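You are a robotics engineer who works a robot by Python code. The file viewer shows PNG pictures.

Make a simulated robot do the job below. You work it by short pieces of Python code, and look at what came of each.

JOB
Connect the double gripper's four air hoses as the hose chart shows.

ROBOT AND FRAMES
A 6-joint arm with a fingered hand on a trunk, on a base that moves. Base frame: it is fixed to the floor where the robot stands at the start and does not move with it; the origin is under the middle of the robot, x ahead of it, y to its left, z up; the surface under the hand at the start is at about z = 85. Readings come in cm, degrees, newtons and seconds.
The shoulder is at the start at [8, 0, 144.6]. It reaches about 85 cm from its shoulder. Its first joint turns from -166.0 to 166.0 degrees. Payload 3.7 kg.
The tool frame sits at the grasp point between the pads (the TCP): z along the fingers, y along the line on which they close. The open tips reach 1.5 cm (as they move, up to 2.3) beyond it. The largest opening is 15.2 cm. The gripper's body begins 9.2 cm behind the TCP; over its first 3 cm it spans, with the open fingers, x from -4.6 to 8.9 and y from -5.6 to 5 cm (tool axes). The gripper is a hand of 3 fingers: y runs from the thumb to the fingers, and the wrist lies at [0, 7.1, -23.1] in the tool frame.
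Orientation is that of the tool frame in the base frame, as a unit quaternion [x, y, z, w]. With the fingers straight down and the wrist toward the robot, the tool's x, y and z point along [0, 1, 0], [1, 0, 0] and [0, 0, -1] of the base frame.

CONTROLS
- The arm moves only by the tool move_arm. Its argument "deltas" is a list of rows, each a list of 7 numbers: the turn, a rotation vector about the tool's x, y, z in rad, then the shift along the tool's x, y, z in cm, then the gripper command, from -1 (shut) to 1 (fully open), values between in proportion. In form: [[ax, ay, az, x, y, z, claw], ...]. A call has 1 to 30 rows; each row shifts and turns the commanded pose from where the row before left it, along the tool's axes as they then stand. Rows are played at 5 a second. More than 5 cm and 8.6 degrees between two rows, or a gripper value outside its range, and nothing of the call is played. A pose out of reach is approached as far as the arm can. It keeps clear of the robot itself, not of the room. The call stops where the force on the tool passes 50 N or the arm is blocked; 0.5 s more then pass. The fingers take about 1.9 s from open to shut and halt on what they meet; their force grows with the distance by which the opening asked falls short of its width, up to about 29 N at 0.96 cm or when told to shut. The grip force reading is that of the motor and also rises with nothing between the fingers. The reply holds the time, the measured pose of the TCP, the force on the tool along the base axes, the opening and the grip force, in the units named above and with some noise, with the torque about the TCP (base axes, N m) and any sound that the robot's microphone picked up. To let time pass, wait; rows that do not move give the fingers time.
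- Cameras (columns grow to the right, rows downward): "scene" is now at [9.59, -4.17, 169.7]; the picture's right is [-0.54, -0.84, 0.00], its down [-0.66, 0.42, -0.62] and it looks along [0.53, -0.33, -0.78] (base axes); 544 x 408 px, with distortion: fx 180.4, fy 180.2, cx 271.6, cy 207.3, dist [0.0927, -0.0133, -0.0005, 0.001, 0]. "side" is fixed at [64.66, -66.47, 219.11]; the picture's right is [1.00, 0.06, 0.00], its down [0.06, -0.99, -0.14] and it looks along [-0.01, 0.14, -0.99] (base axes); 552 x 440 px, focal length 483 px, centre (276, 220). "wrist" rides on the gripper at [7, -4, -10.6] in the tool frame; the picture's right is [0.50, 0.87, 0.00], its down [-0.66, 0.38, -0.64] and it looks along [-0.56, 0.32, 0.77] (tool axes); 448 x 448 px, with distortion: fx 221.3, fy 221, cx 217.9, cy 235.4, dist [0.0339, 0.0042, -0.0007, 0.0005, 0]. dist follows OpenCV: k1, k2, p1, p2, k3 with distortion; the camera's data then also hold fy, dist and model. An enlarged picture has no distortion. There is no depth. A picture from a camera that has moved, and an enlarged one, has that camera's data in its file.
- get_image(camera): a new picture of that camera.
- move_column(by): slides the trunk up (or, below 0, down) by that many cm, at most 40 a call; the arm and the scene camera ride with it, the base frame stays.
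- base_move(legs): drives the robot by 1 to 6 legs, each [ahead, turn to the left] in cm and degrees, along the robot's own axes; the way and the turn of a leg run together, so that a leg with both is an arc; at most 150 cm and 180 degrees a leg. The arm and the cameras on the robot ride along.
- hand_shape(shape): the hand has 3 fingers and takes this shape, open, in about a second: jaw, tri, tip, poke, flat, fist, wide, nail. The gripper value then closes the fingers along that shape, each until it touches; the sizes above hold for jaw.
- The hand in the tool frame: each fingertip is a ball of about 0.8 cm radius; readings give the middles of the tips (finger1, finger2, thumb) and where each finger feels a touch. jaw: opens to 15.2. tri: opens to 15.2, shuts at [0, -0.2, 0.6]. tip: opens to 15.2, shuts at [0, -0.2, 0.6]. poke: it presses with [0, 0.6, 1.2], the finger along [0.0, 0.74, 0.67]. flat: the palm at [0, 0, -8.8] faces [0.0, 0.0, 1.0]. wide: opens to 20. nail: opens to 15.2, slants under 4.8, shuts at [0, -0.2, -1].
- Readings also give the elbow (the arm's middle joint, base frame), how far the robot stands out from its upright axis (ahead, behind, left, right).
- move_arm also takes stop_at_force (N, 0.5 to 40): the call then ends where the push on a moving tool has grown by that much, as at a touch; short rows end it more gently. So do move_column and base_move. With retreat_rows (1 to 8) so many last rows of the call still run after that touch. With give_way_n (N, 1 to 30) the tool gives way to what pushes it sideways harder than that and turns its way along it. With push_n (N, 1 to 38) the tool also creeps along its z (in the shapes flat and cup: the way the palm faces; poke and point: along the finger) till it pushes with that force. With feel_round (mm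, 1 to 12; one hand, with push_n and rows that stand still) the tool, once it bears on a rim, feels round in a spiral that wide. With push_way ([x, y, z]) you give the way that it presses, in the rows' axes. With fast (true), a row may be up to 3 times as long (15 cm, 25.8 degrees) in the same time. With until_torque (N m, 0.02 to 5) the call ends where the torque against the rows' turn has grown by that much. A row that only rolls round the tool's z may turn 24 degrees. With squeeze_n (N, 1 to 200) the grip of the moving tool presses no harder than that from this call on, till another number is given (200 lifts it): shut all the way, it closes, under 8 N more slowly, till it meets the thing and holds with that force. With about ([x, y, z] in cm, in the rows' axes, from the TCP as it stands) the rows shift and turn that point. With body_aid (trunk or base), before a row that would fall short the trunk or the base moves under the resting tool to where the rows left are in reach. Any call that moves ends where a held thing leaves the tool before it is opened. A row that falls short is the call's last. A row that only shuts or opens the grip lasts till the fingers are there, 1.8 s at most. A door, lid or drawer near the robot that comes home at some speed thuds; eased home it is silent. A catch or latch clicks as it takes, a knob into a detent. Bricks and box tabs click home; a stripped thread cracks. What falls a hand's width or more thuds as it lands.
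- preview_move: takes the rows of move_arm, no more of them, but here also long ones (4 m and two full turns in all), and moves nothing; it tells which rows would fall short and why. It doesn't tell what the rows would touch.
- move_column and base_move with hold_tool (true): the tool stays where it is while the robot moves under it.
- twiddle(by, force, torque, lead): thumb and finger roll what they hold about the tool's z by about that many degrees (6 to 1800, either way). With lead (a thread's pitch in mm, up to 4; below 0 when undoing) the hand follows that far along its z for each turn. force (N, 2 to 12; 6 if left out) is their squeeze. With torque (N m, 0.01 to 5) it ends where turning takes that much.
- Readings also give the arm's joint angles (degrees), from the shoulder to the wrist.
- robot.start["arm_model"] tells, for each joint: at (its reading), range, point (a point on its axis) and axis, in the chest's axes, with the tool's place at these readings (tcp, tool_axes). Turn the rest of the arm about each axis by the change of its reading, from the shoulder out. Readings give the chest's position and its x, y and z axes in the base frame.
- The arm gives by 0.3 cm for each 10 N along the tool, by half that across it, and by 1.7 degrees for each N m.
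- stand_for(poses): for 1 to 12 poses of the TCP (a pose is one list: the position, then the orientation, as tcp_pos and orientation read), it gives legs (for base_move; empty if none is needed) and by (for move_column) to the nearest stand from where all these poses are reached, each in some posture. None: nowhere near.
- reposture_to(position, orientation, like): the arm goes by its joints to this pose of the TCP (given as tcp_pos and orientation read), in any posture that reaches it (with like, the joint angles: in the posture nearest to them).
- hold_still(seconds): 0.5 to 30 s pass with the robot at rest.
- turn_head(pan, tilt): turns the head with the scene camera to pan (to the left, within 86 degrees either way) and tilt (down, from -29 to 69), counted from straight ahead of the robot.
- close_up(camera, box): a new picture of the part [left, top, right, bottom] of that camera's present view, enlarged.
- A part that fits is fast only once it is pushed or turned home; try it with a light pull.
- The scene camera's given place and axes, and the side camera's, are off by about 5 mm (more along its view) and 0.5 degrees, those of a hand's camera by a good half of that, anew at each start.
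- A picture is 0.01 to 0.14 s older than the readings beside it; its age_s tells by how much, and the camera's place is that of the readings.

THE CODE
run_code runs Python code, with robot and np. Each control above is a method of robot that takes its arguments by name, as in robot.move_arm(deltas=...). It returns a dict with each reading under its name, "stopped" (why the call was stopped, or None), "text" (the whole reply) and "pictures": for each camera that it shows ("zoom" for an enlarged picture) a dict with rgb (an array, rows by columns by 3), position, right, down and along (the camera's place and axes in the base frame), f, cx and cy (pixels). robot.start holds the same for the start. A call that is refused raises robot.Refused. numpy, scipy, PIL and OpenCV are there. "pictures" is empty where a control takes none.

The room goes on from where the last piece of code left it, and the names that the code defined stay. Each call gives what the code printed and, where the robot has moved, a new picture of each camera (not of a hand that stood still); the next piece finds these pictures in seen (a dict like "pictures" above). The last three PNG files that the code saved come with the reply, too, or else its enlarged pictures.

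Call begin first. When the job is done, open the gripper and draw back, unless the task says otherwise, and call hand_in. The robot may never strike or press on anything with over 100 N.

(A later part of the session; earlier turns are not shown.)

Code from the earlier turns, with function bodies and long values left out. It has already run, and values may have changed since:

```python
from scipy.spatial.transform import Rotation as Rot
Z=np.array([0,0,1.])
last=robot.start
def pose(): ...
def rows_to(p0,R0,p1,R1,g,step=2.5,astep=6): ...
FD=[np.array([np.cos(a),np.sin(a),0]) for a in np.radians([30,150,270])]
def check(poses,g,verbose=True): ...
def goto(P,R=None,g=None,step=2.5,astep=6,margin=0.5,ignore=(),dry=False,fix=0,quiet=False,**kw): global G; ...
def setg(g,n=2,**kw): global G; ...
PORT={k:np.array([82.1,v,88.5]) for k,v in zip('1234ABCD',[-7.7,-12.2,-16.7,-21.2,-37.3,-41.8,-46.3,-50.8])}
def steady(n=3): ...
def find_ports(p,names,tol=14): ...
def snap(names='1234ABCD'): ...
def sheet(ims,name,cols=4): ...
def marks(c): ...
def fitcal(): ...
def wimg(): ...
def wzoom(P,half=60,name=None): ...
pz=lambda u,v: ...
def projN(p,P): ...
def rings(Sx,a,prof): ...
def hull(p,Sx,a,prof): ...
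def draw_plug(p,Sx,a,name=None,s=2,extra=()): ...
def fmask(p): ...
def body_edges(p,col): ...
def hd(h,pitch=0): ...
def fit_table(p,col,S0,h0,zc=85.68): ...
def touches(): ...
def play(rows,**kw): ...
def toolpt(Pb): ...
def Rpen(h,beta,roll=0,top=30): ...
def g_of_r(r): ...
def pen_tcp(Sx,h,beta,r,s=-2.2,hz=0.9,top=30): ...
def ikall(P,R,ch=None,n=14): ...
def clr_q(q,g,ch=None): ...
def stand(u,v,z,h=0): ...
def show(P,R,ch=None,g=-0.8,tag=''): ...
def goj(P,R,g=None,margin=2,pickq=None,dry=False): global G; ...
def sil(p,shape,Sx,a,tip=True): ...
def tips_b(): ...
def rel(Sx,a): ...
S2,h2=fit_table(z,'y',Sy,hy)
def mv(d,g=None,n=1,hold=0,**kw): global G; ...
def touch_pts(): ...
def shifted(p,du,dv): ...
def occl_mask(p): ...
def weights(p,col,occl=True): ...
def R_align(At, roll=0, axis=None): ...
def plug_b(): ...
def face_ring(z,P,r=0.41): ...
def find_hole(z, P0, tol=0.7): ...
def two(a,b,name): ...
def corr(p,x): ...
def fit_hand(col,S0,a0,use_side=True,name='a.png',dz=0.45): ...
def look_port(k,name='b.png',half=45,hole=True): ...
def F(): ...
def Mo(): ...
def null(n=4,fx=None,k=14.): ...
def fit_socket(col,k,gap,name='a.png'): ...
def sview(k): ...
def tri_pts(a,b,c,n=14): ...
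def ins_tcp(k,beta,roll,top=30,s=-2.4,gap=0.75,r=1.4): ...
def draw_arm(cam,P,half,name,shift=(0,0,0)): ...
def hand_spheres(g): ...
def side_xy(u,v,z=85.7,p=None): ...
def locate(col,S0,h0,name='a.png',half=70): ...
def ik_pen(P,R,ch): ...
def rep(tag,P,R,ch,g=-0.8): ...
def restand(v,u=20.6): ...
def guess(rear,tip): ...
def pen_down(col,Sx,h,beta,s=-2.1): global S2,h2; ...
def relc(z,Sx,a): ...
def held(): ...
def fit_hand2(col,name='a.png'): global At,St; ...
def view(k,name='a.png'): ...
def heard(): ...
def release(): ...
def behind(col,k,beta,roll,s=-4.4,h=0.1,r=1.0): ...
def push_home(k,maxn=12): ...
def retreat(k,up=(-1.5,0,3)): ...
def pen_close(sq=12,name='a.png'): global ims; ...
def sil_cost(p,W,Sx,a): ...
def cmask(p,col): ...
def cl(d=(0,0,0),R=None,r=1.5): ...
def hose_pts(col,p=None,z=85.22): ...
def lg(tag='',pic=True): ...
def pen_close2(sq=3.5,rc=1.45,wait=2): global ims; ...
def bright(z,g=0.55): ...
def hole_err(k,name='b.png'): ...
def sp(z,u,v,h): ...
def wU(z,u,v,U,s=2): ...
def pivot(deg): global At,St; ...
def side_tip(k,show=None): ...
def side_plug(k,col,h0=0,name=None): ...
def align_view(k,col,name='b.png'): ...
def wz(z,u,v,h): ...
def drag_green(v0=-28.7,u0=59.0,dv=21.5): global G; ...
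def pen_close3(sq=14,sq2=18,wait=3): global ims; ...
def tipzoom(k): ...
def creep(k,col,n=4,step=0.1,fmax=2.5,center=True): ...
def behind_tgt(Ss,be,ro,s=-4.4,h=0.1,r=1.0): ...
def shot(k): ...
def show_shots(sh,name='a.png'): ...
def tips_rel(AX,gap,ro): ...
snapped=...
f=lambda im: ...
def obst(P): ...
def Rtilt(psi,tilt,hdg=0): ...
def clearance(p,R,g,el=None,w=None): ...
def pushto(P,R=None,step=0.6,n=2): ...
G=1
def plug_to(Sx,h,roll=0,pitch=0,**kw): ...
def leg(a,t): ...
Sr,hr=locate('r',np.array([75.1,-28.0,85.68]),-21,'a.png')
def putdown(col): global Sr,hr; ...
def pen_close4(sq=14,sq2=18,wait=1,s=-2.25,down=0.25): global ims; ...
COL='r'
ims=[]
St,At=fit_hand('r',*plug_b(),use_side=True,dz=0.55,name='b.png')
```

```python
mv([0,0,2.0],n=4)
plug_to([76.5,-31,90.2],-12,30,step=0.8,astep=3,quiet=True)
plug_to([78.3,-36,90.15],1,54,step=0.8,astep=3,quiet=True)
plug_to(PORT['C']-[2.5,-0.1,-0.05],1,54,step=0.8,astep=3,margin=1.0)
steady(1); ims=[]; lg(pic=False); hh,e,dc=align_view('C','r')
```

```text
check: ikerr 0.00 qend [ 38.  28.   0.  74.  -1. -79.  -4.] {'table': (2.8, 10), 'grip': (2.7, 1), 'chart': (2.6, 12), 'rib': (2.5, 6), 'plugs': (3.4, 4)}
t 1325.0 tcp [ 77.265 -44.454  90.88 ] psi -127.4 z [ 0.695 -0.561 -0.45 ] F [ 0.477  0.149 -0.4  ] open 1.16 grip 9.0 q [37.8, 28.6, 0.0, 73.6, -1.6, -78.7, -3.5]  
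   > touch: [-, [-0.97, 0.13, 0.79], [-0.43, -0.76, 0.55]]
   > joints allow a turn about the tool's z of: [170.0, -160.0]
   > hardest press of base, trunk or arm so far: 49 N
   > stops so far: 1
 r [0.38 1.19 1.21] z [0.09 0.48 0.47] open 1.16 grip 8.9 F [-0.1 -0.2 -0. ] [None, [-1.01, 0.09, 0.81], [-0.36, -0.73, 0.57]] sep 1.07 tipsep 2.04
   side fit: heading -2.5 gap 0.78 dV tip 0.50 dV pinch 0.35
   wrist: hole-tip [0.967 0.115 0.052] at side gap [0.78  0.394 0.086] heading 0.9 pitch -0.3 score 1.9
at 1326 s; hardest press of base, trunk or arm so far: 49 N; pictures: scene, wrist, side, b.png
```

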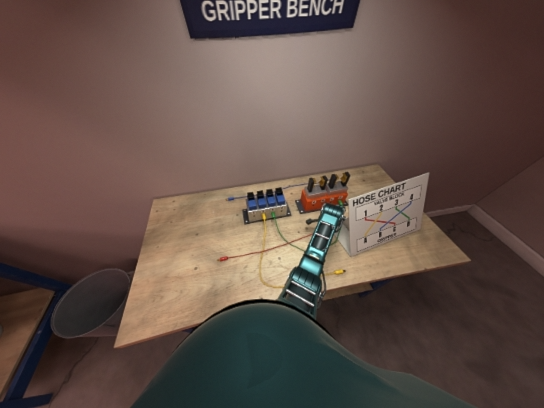

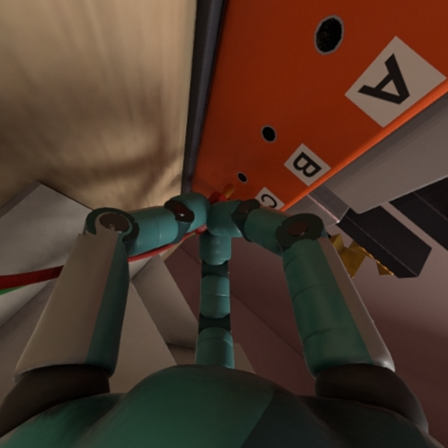

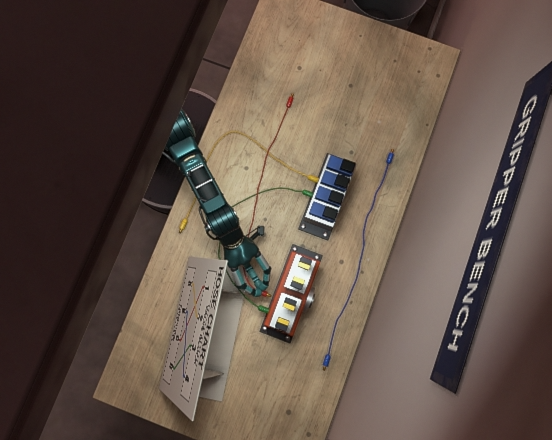

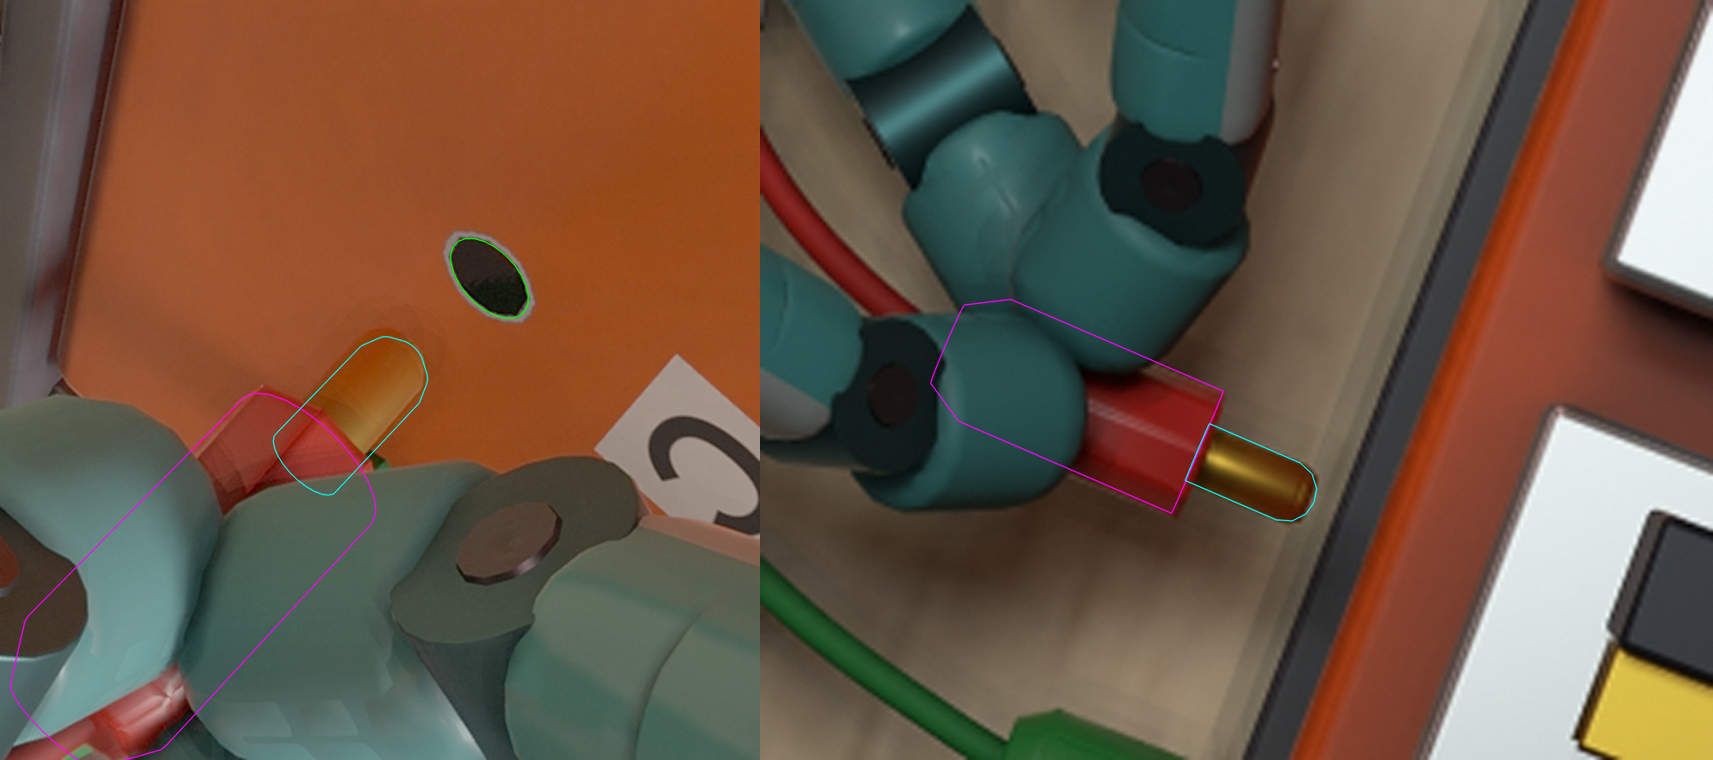

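```python
St=St+0.08*At
def adjust(d,dh=0,dp=0):
    p,R=pose(); tip=p+R@(St+1.41*At); Q=Rot.from_rotvec(np.radians([0,-dp,dh])).as_matrix(); R2=Q@R
    P=tip+np.array(d,float)-R2@(St+1.41*At); rows=rows_to(p,R,P,R2,G,0.3,1.5)[0]; play(rows+[[0,0,0,0,0,0,float(G)]]*3)
adjust([0.35,0.47,0.08],2.0)
ims=[]; lg(pic=False); hh,e,dc=align_view('C','r')
```

```text
r [0.38 1.19 1.21] z [0.09 0.48 0.47] open 1.16 grip 9.2 F [ 0.1  0.1 -0.3] [None, [-1.02, 0.14, 0.86], [-0.4, -0.75, 0.63]] sep 1.11 tipsep 2.04
   side fit: heading -0.5 gap 0.36 dV tip 0.03 dV pinch 0.00
   wrist: hole-tip [ 0.45  -0.279 -0.045] at side gap [ 0.361 -0.144 -0.028] heading 2.7 pitch -0.3 score 1.9
at 1327 s; hardest press of base, trunk or arm so far: 49 N; pictures: scene, wrist, side, b.png
```

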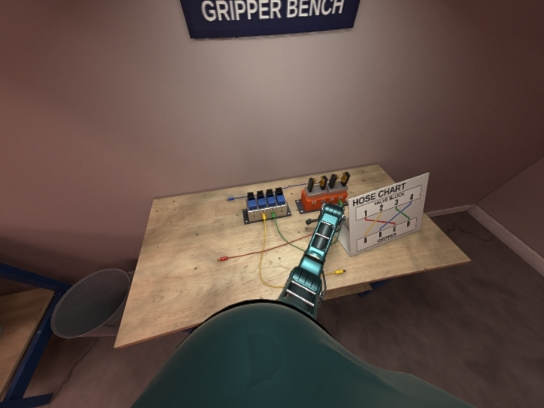

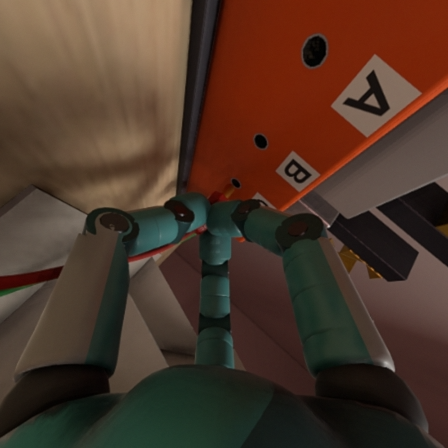

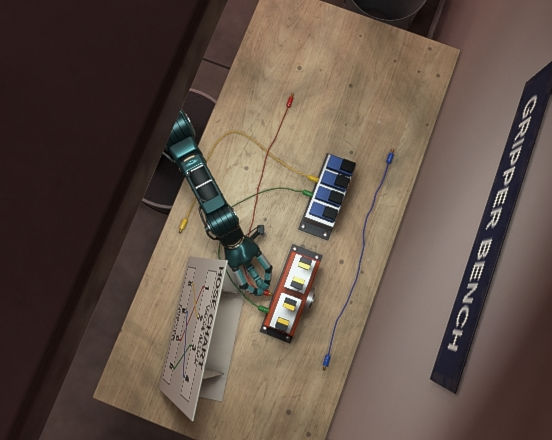

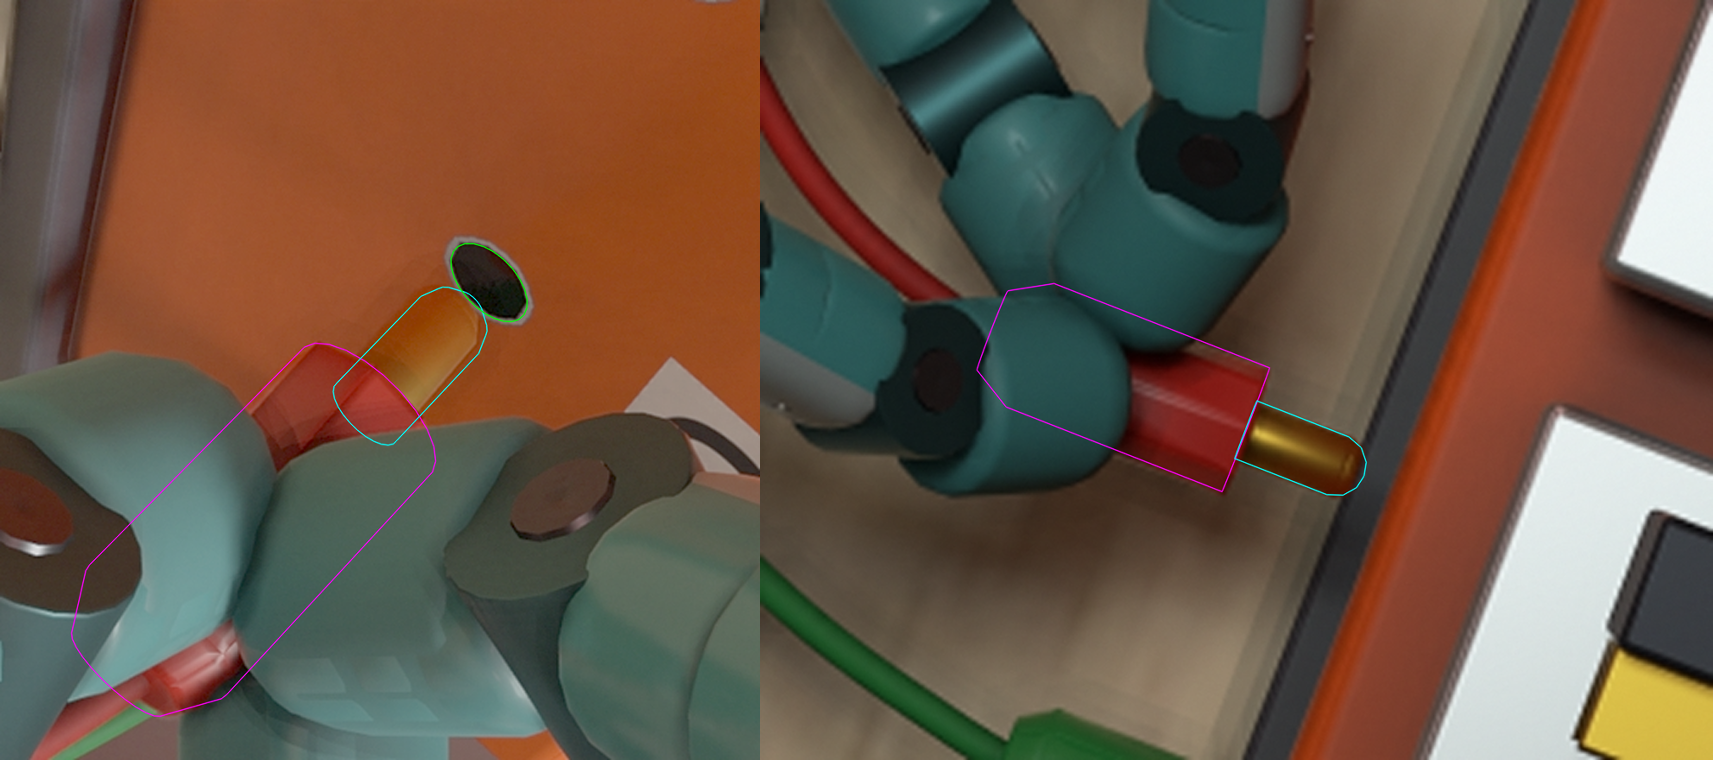

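```python
creep('C','r',6)
```

```text
0 [ 77.467 -43.993  90.94 ] F [ 0.  -0.1 -0.4] 9.3 [False, True, True] []
   side fit: heading -0.7 gap 0.34 dV tip -0.05 dV pinch -0.09
1 [ 77.686 -44.26   91.04 ] F [-0.4 -0.  -0.2] 9.0 [False, True, True] []
   side fit: heading -0.5 gap 0.26 dV tip 0.08 dV pinch 0.05
2 [ 77.803 -44.13   91.07 ] F [ 0.   0.3 -0.1] 9.6 [False, True, True] []
   side fit: heading -0.5 gap 0.14 dV tip 0.01 dV pinch -0.02
3 [ 77.927 -44.091  91.05 ] F [ 0.3 -0.1 -0.2] 9.7 [False, True, True] []
   side fit: heading -1.0 gap 0.08 dV tip -0.04 dV pinch -0.11
4 [ 78.016 -44.042  91.01 ] F [-0.   0.1 -0.1] 9.7 [False, True, True] []
   side fit: heading -0.8 gap -0.02 dV tip -0.02 dV pinch -0.07
5 [ 78.065 -44.132  90.94 ] F [-0.   0.1 -0.1] 9.1 [False, True, True] []
   side fit: heading -0.6 gap -0.04 dV tip 0.01 dV pinch -0.03
at 1333 s; hardest press of base, trunk or arm so far: 49 N; pictures: scene, wrist, side, a.png
```

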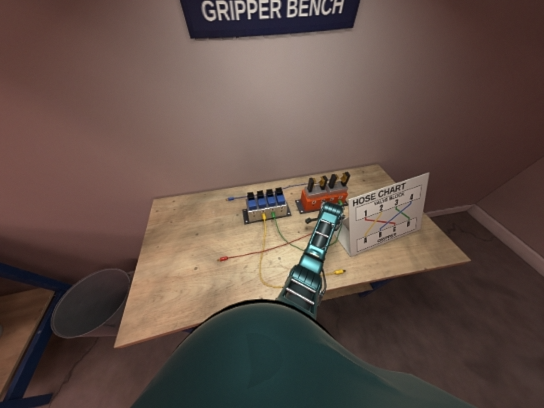

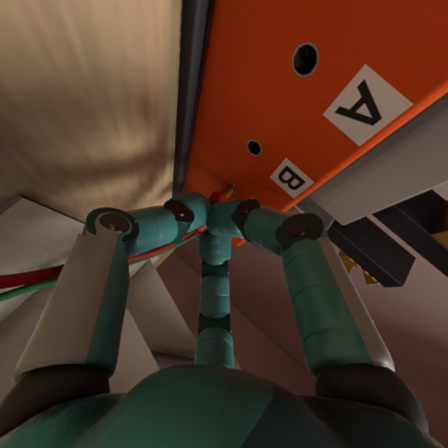

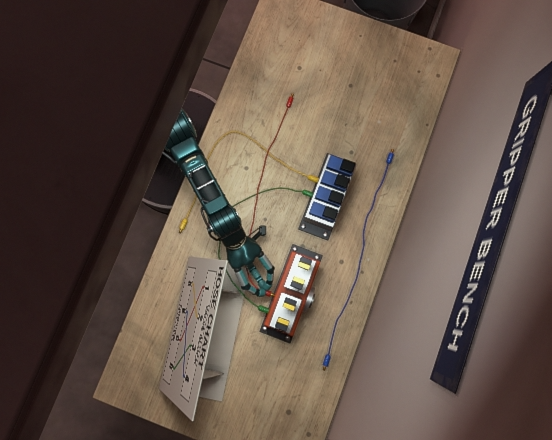

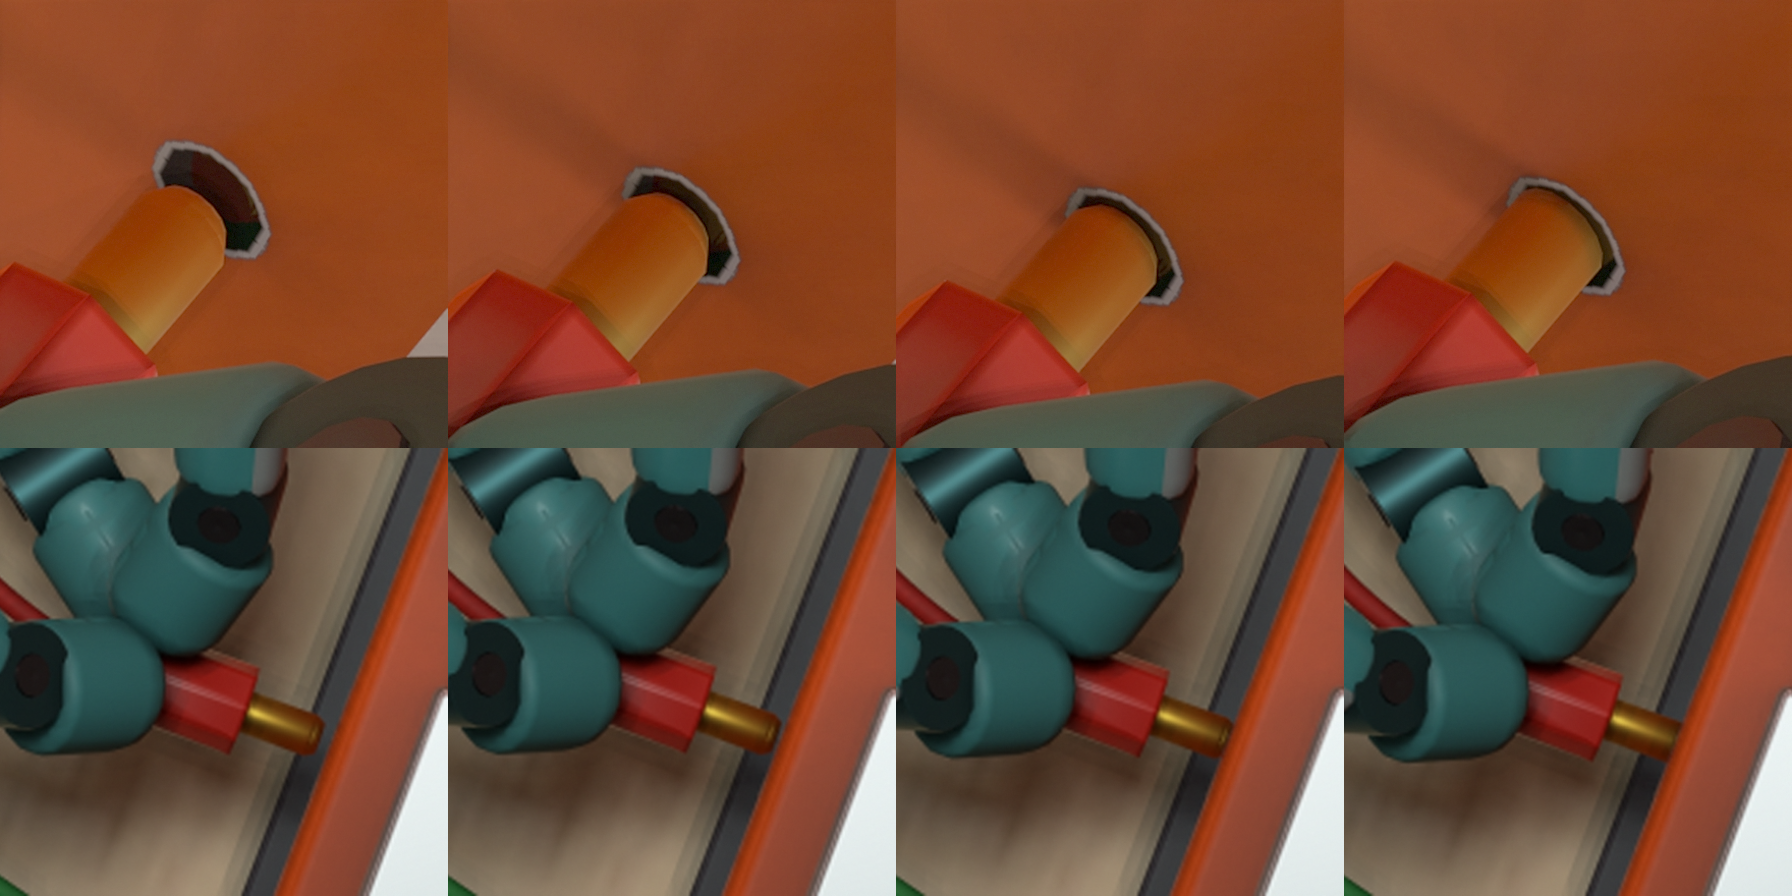

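```python
mv([0,0,0.04],hold=1); creep('C','r',5,step=0.12,fmax=4,center=False)
```

```text
0 [ 78.137 -44.026  91.22 ] F [-0.3  0.3 -0.4] 9.1 [False, True, True] []
   side fit: heading 0.7 gap -0.05 dV tip -0.02 dV pinch 0.02
1 [ 78.172 -44.036  91.22 ] F [-1.4  0.1  0.1] 8.8 [False, True, True] []
   side fit: heading 0.3 gap -0.08 dV tip -0.01 dV pinch 0.01
2 [ 78.386 -44.084  91.15 ] F [-2.3  0.2  0.4] 17.8 [False, True, True] []
   side fit: heading 0.0 gap -0.14 dV tip -0.01 dV pinch -0.01
3 [ 78.376 -44.119  91.22 ] F [-3.  -0.1  0.1] 18.3 [False, True, True] []
   side fit: heading -0.4 gap -0.20 dV tip 0.02 dV pinch -0.01
4 [ 78.404 -44.142  91.18 ] F [-4.   0.3  0.2] 17.8 [False, True, True] []
   side fit: heading 0.1 gap -0.21 dV tip 0.02 dV pinch 0.02
at 1340 s; hardest press of base, trunk or arm so far: 49 N; pictures: scene, wrist, side, a.png
```

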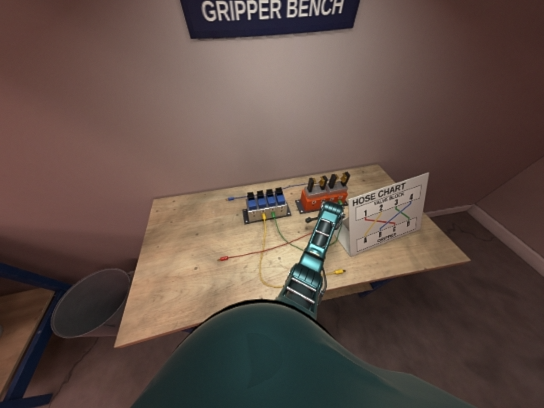

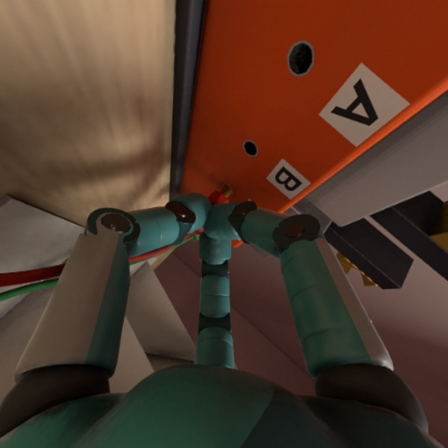

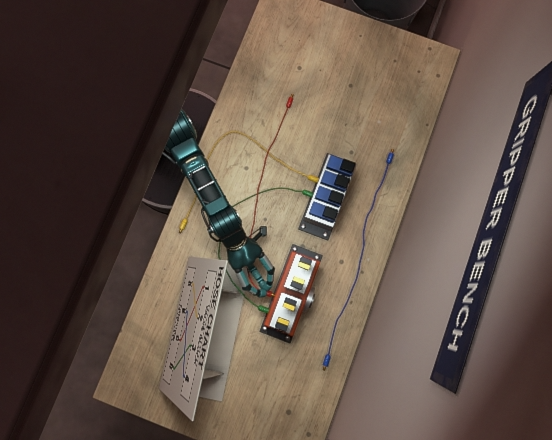

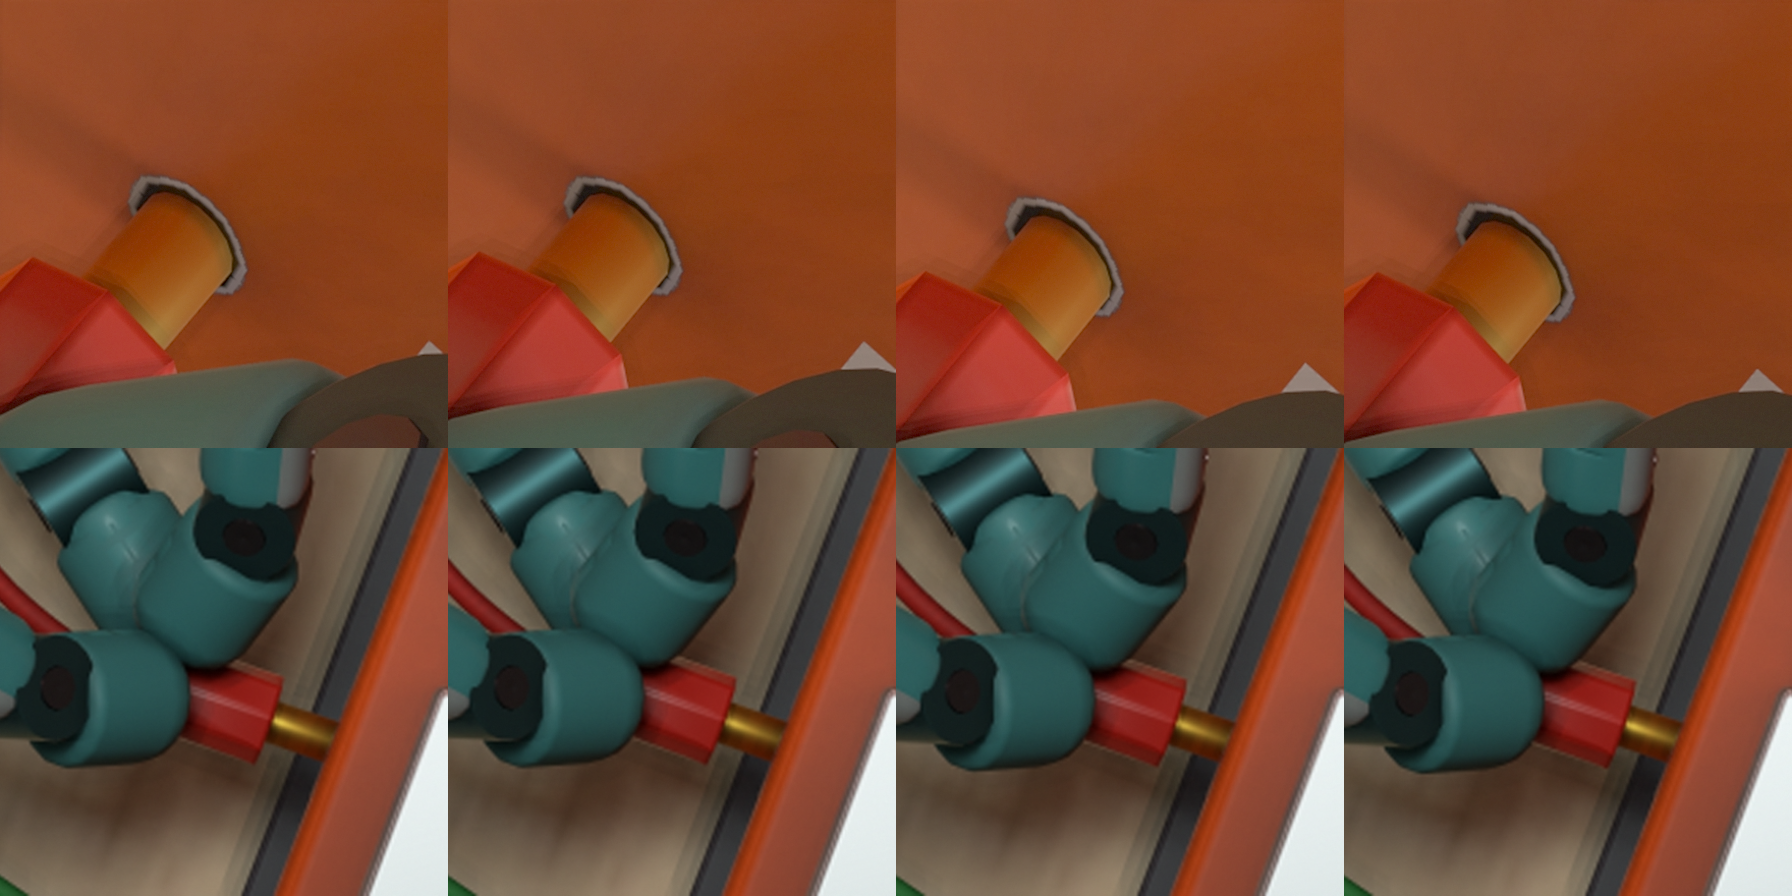

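```python
creep('C','r',2,step=0.12,fmax=5.5,center=False)
```

```text
0 [ 78.579 -44.066  91.15 ] F [-3.7 -0.3  1. ] 18.6 [False, True, True] []
   side fit: heading -0.6 gap -0.49 dV tip 0.02 dV pinch -0.02
1 [ 78.582 -44.076  91.15 ] F [-3.1 -0.5  0. ] 18.2 [False, True, True] []
   side fit: heading -0.8 gap -0.44 dV tip 0.02 dV pinch -0.03
at 1342 s; hardest press of base, trunk or arm so far: 49 N; pictures: scene, wrist, side, a.png
```

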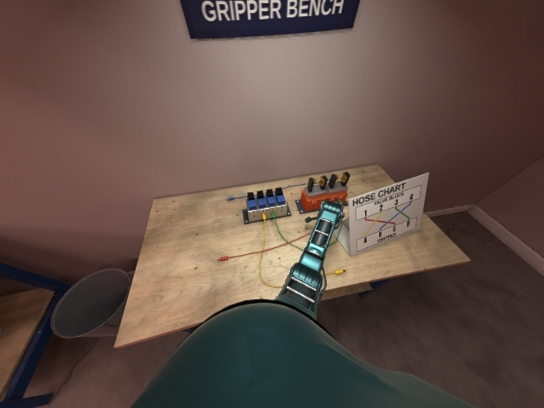

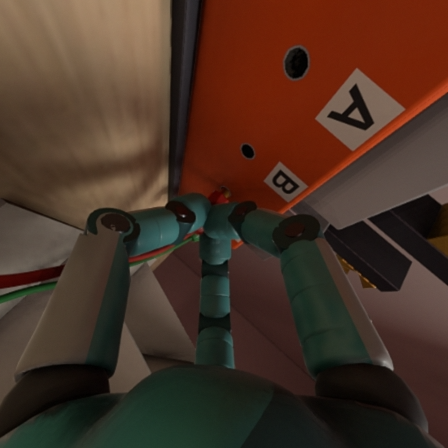

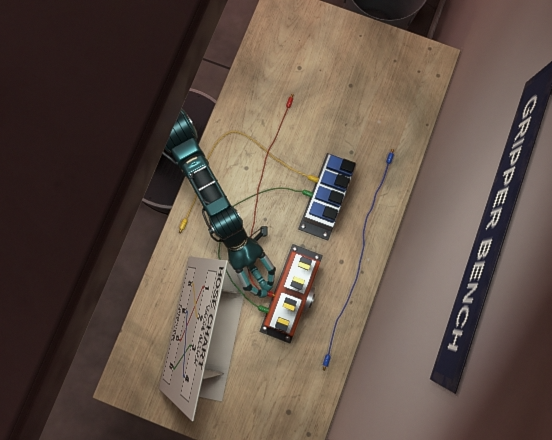

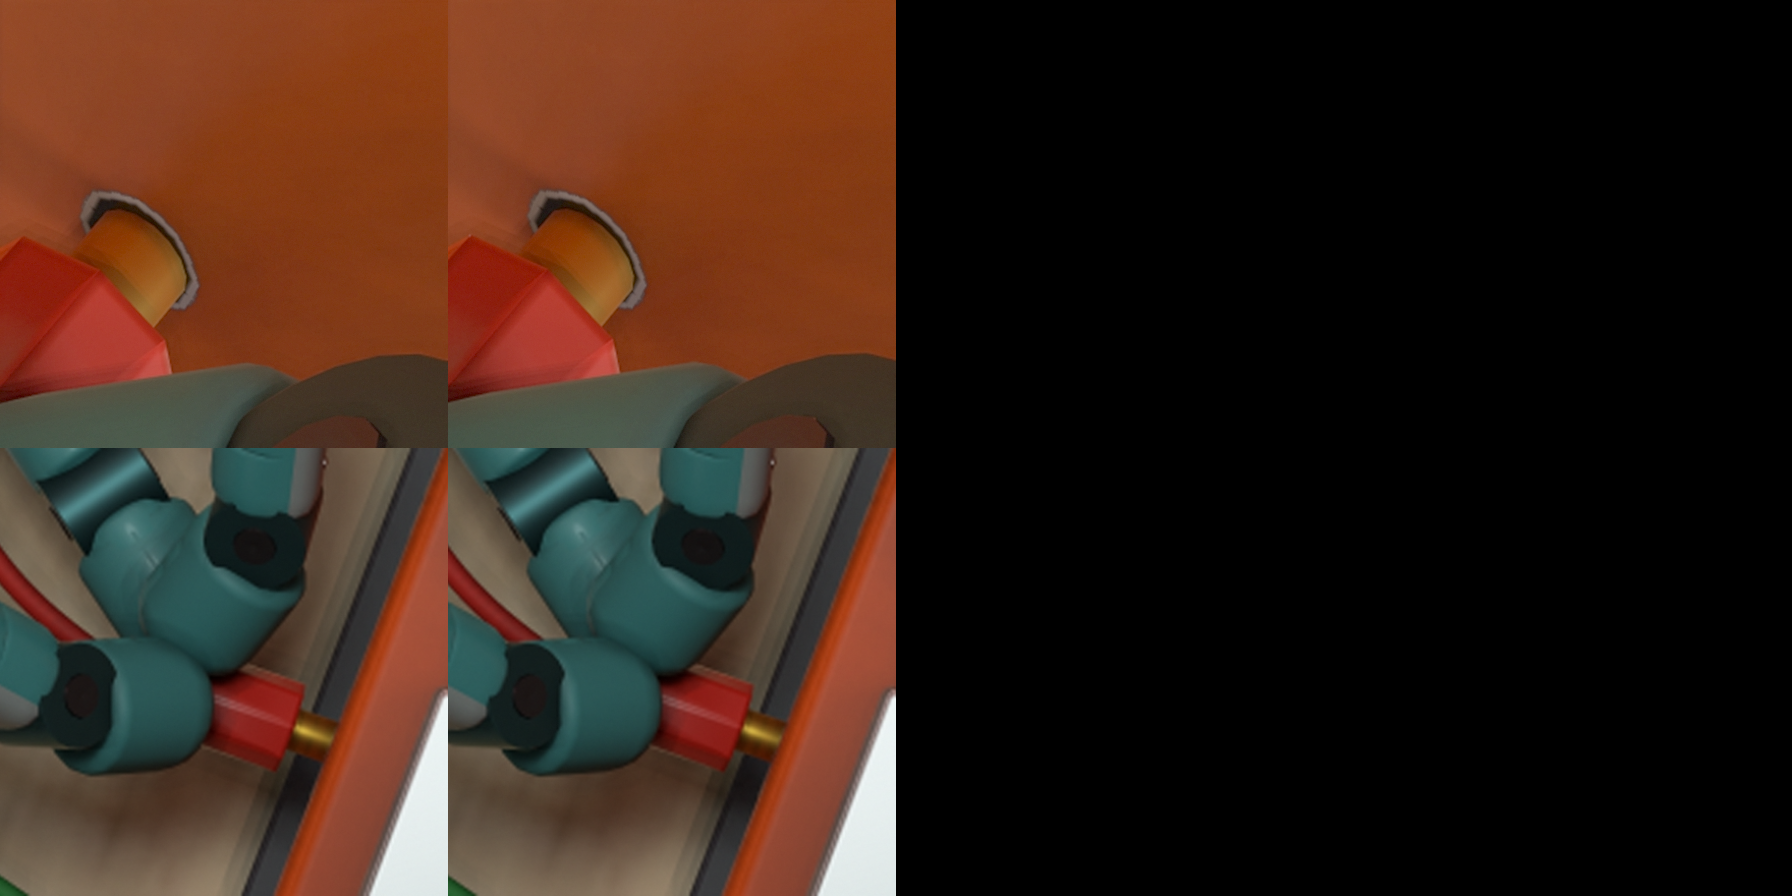

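```python
steady(1); Sx,a=plug_b(); AX=Sx+[0.55,0,0]; print('AX',AX,a); ro=54
shots=[]
mv([-0.12,0,0],hold=2); print(F())
mv([0,0,0],g_of_r(1.7),hold=5); print(F(),touch_pts(),last['fingertips']); shots.append(shot('C'))
mv([-0.6,0,0],g_of_r(2.15),n=3,hold=3); print(F(),touch_pts()); shots.append(shot('C'))
mv([-0.8,0,0],g_of_r(2.25),n=3,hold=2); print(F(),touch_pts()); shots.append(shot('C'))
print(tips_rel(AX,0.55,ro)); cl((-1,0,0),r=2.25)
sheet([s[0] for s in shots]+[s[1] for s in shots],'a.png',3)
```

```text
AX [ 81.079 -45.093  90.366] [ 0.999  0.053 -0.006]
[-2.818 -0.333  0.72 ]
[-0.612  0.417  0.15 ] [None, None, None] [[0.22, 0.22, 0.03], [-1.28, 0.73, 0.64], [0.0, -1.55, 0.51]]
[ 0.084  0.267 -0.35 ] [None, None, None]
[0.401 0.293 0.34 ] [None, None, None]
[[-1.18, 2.41, -0.16], [-3.46, -0.08, 1.91], [-3.61, -0.15, -2.13]]
clear [-1  0  0] 0.0 {'table': (2.2, 9), 'grip': (2.6, 0), 'chart': (2.0, 12), 'rib': (1.8, 6), 'plugs': (3.3, 4)}
at 1347 s; hardest press of base, trunk or arm so far: 49 N; pictures: scene, wrist, side, a.png
```

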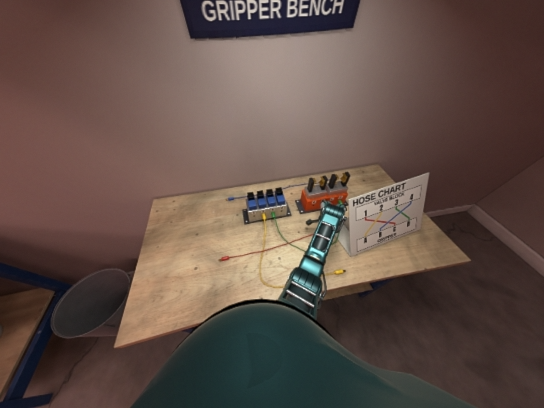

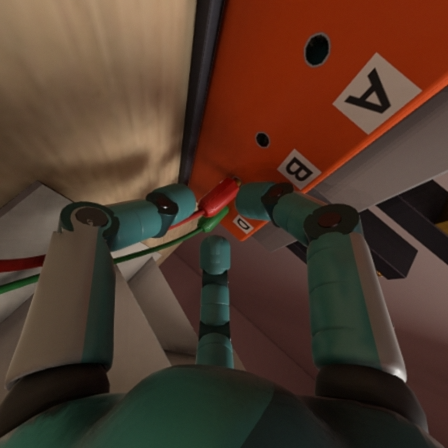

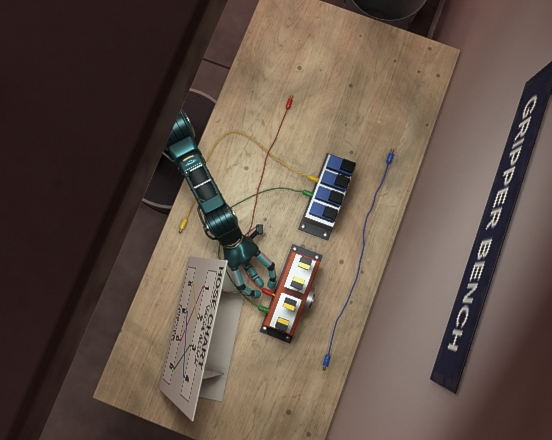

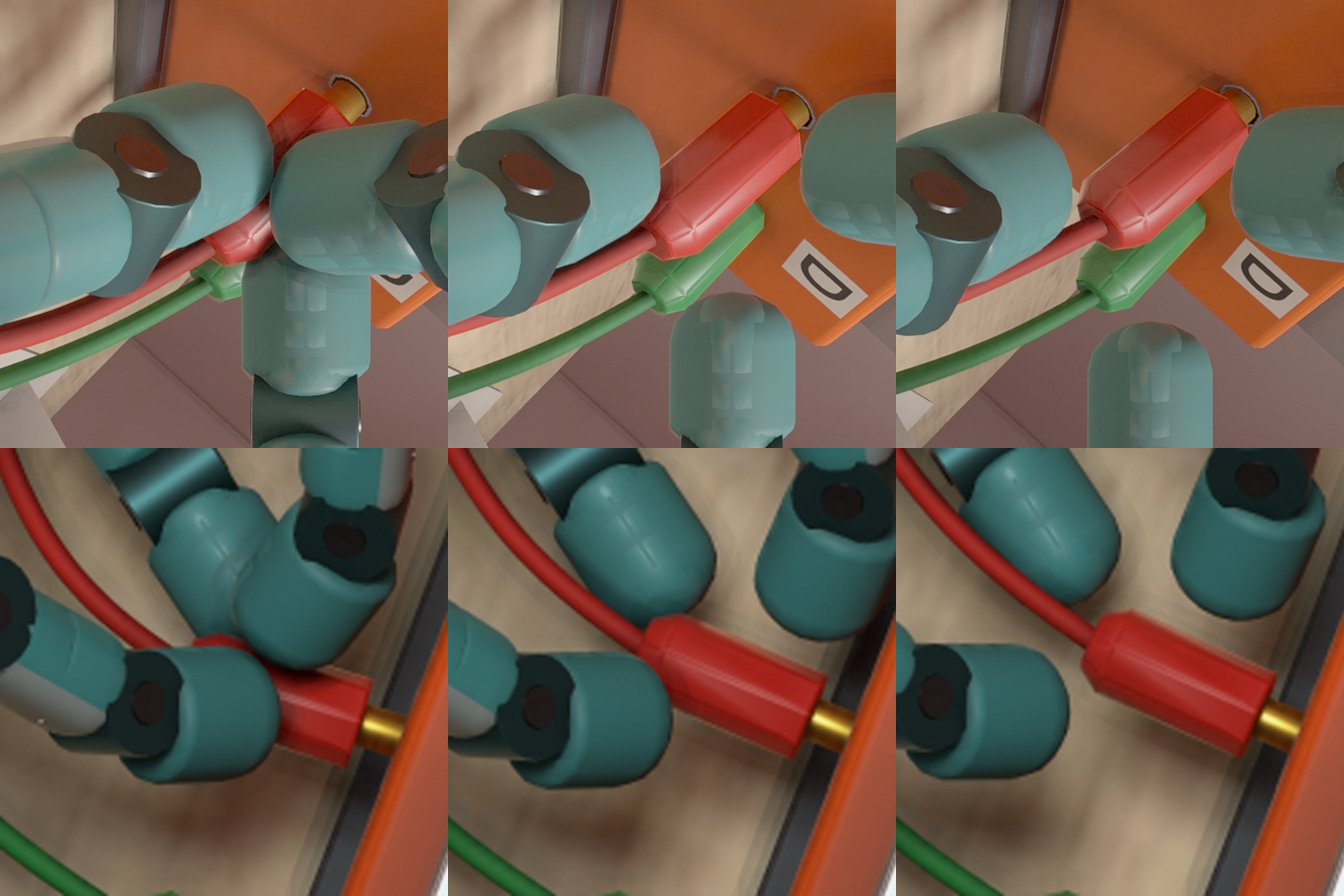

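```python
def to_behind(AX,gap,ro,al=-4.0,mm=-0.5):
    rr=np.array(tips_rel(AX,gap,ro)); mid=(rr[1]+rr[2])/2
    m=np.array([0,np.sin(np.radians(ro)),np.cos(np.radians(ro))]); w=np.array([0,-m[2],m[1]])
    d=np.array([al-mid[0],0,0])+(mm-mid[1])*m-mid[2]*w; cl(d,r=2.25); mv(d,n=3,hold=2); print(tips_rel(AX,gap,ro),F())
to_behind(AX,0.55,ro); shots=[shot('C')]
mv([0,0,0],g_of_r(1.6),hold=4,squeeze_n=6); print(F(),touch_pts(),last['grip_force']); shots.append(shot('C'))
mv([0,0,0],-1,hold=5,squeeze_n=6); print(F(),touch_pts(),last['grip_force'],tips_rel(AX,0.55,ro)); shots.append(shot('C'))
mv([0,0,0],-1,hold=3,squeeze_n=10); print(F(),touch_pts(),last['grip_force'],tips_rel(AX,0.55,ro)); shots.append(shot('C'))
show_shots(shots)
```

```text
clear [-0.5 -0.4 -0.1] 0.0 {'table': (2.1, 9), 'grip': (2.1, 0), 'chart': (2.2, 12), 'rib': (1.8, 6), 'plugs': (2.7, 4)}
[[-1.73, 2.1, 0.12], [-3.99, -0.4, 2.19], [-4.11, -0.37, -1.88]] [ 0.291  0.478 -0.34 ]
[ 0.168 -0.    -0.11 ] [None, None, None] 0.1
[-1.878  0.515  0.35 ] [[0.44, 0.26, 1.21], None, None] 5.2 [[-2.77, 0.86, 0.0], [-3.46, 0.0, 0.82], [-3.54, 0.02, -0.48]]
[-2.375  1.135  0.49 ] [[0.38, 0.33, 1.21], None, None] 5.5 [[-2.77, 0.86, 0.0], [-3.46, 0.0, 0.82], [-3.54, 0.02, -0.48]]
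at 1354 s; hardest press of base, trunk or arm so far: 49 N; pictures: scene, wrist, side, a.png
```

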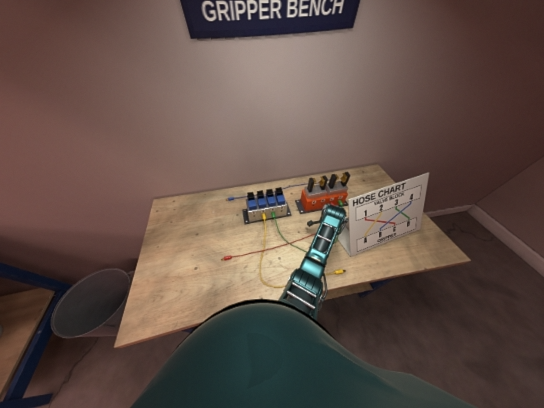

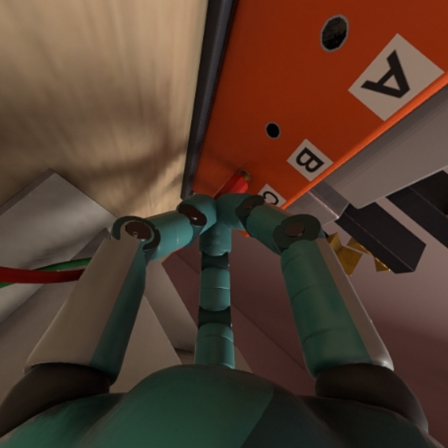

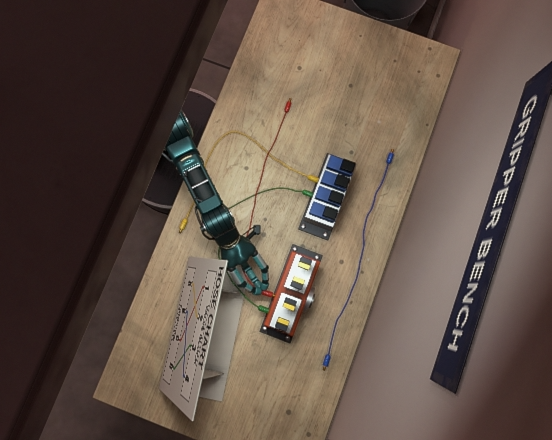

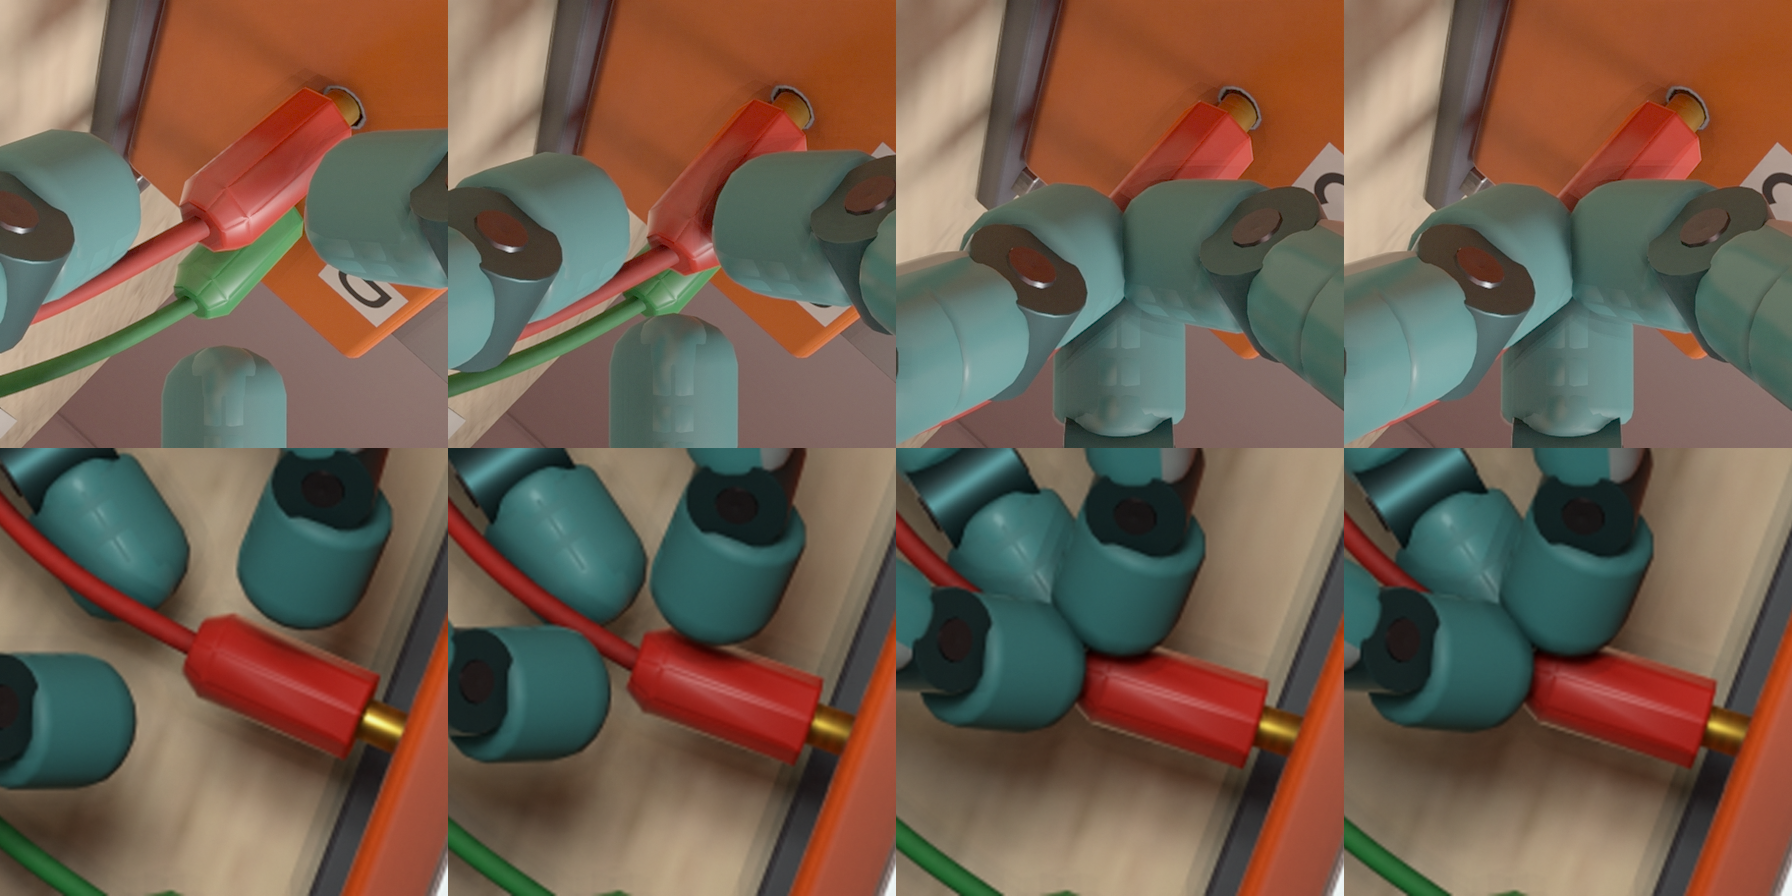

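```python
def push2(k,n=6,step=0.25,fend=22,fmax=30):
    global snapped
    shots=[]
    for i in range(n):
        f=F(); mv([step,f[1]/25,f[2]/25],n=2,hold=3); h=heard()
        print(i,F().round(1),pose()[0],last['grip_force'],[t is not None for t in touch_pts()],h); shots.append(shot(k))
        if h: snapped=True
        if (snapped and F()[0]<-fend) or F()[0]<-fmax: break
    show_shots(shots)
snapped=False
mv([0,0.1,0.06],hold=2); push2('C',3)
```

```text
0 [-5.1  0.9  0.3] [ 76.996 -44.297  91.21 ] 5.1 [True, False, False] []
1 [-8.3  1.1  0.7] [ 76.948 -44.344  91.08 ] 4.8 [True, False, False] []
2 [-9.8  0.7  0.3] [ 77.031 -44.276  91.09 ] 4.9 [False, False, False] []
at 1358 s; hardest press of base, trunk or arm so far: 49 N; pictures: scene, wrist, side, a.png
```

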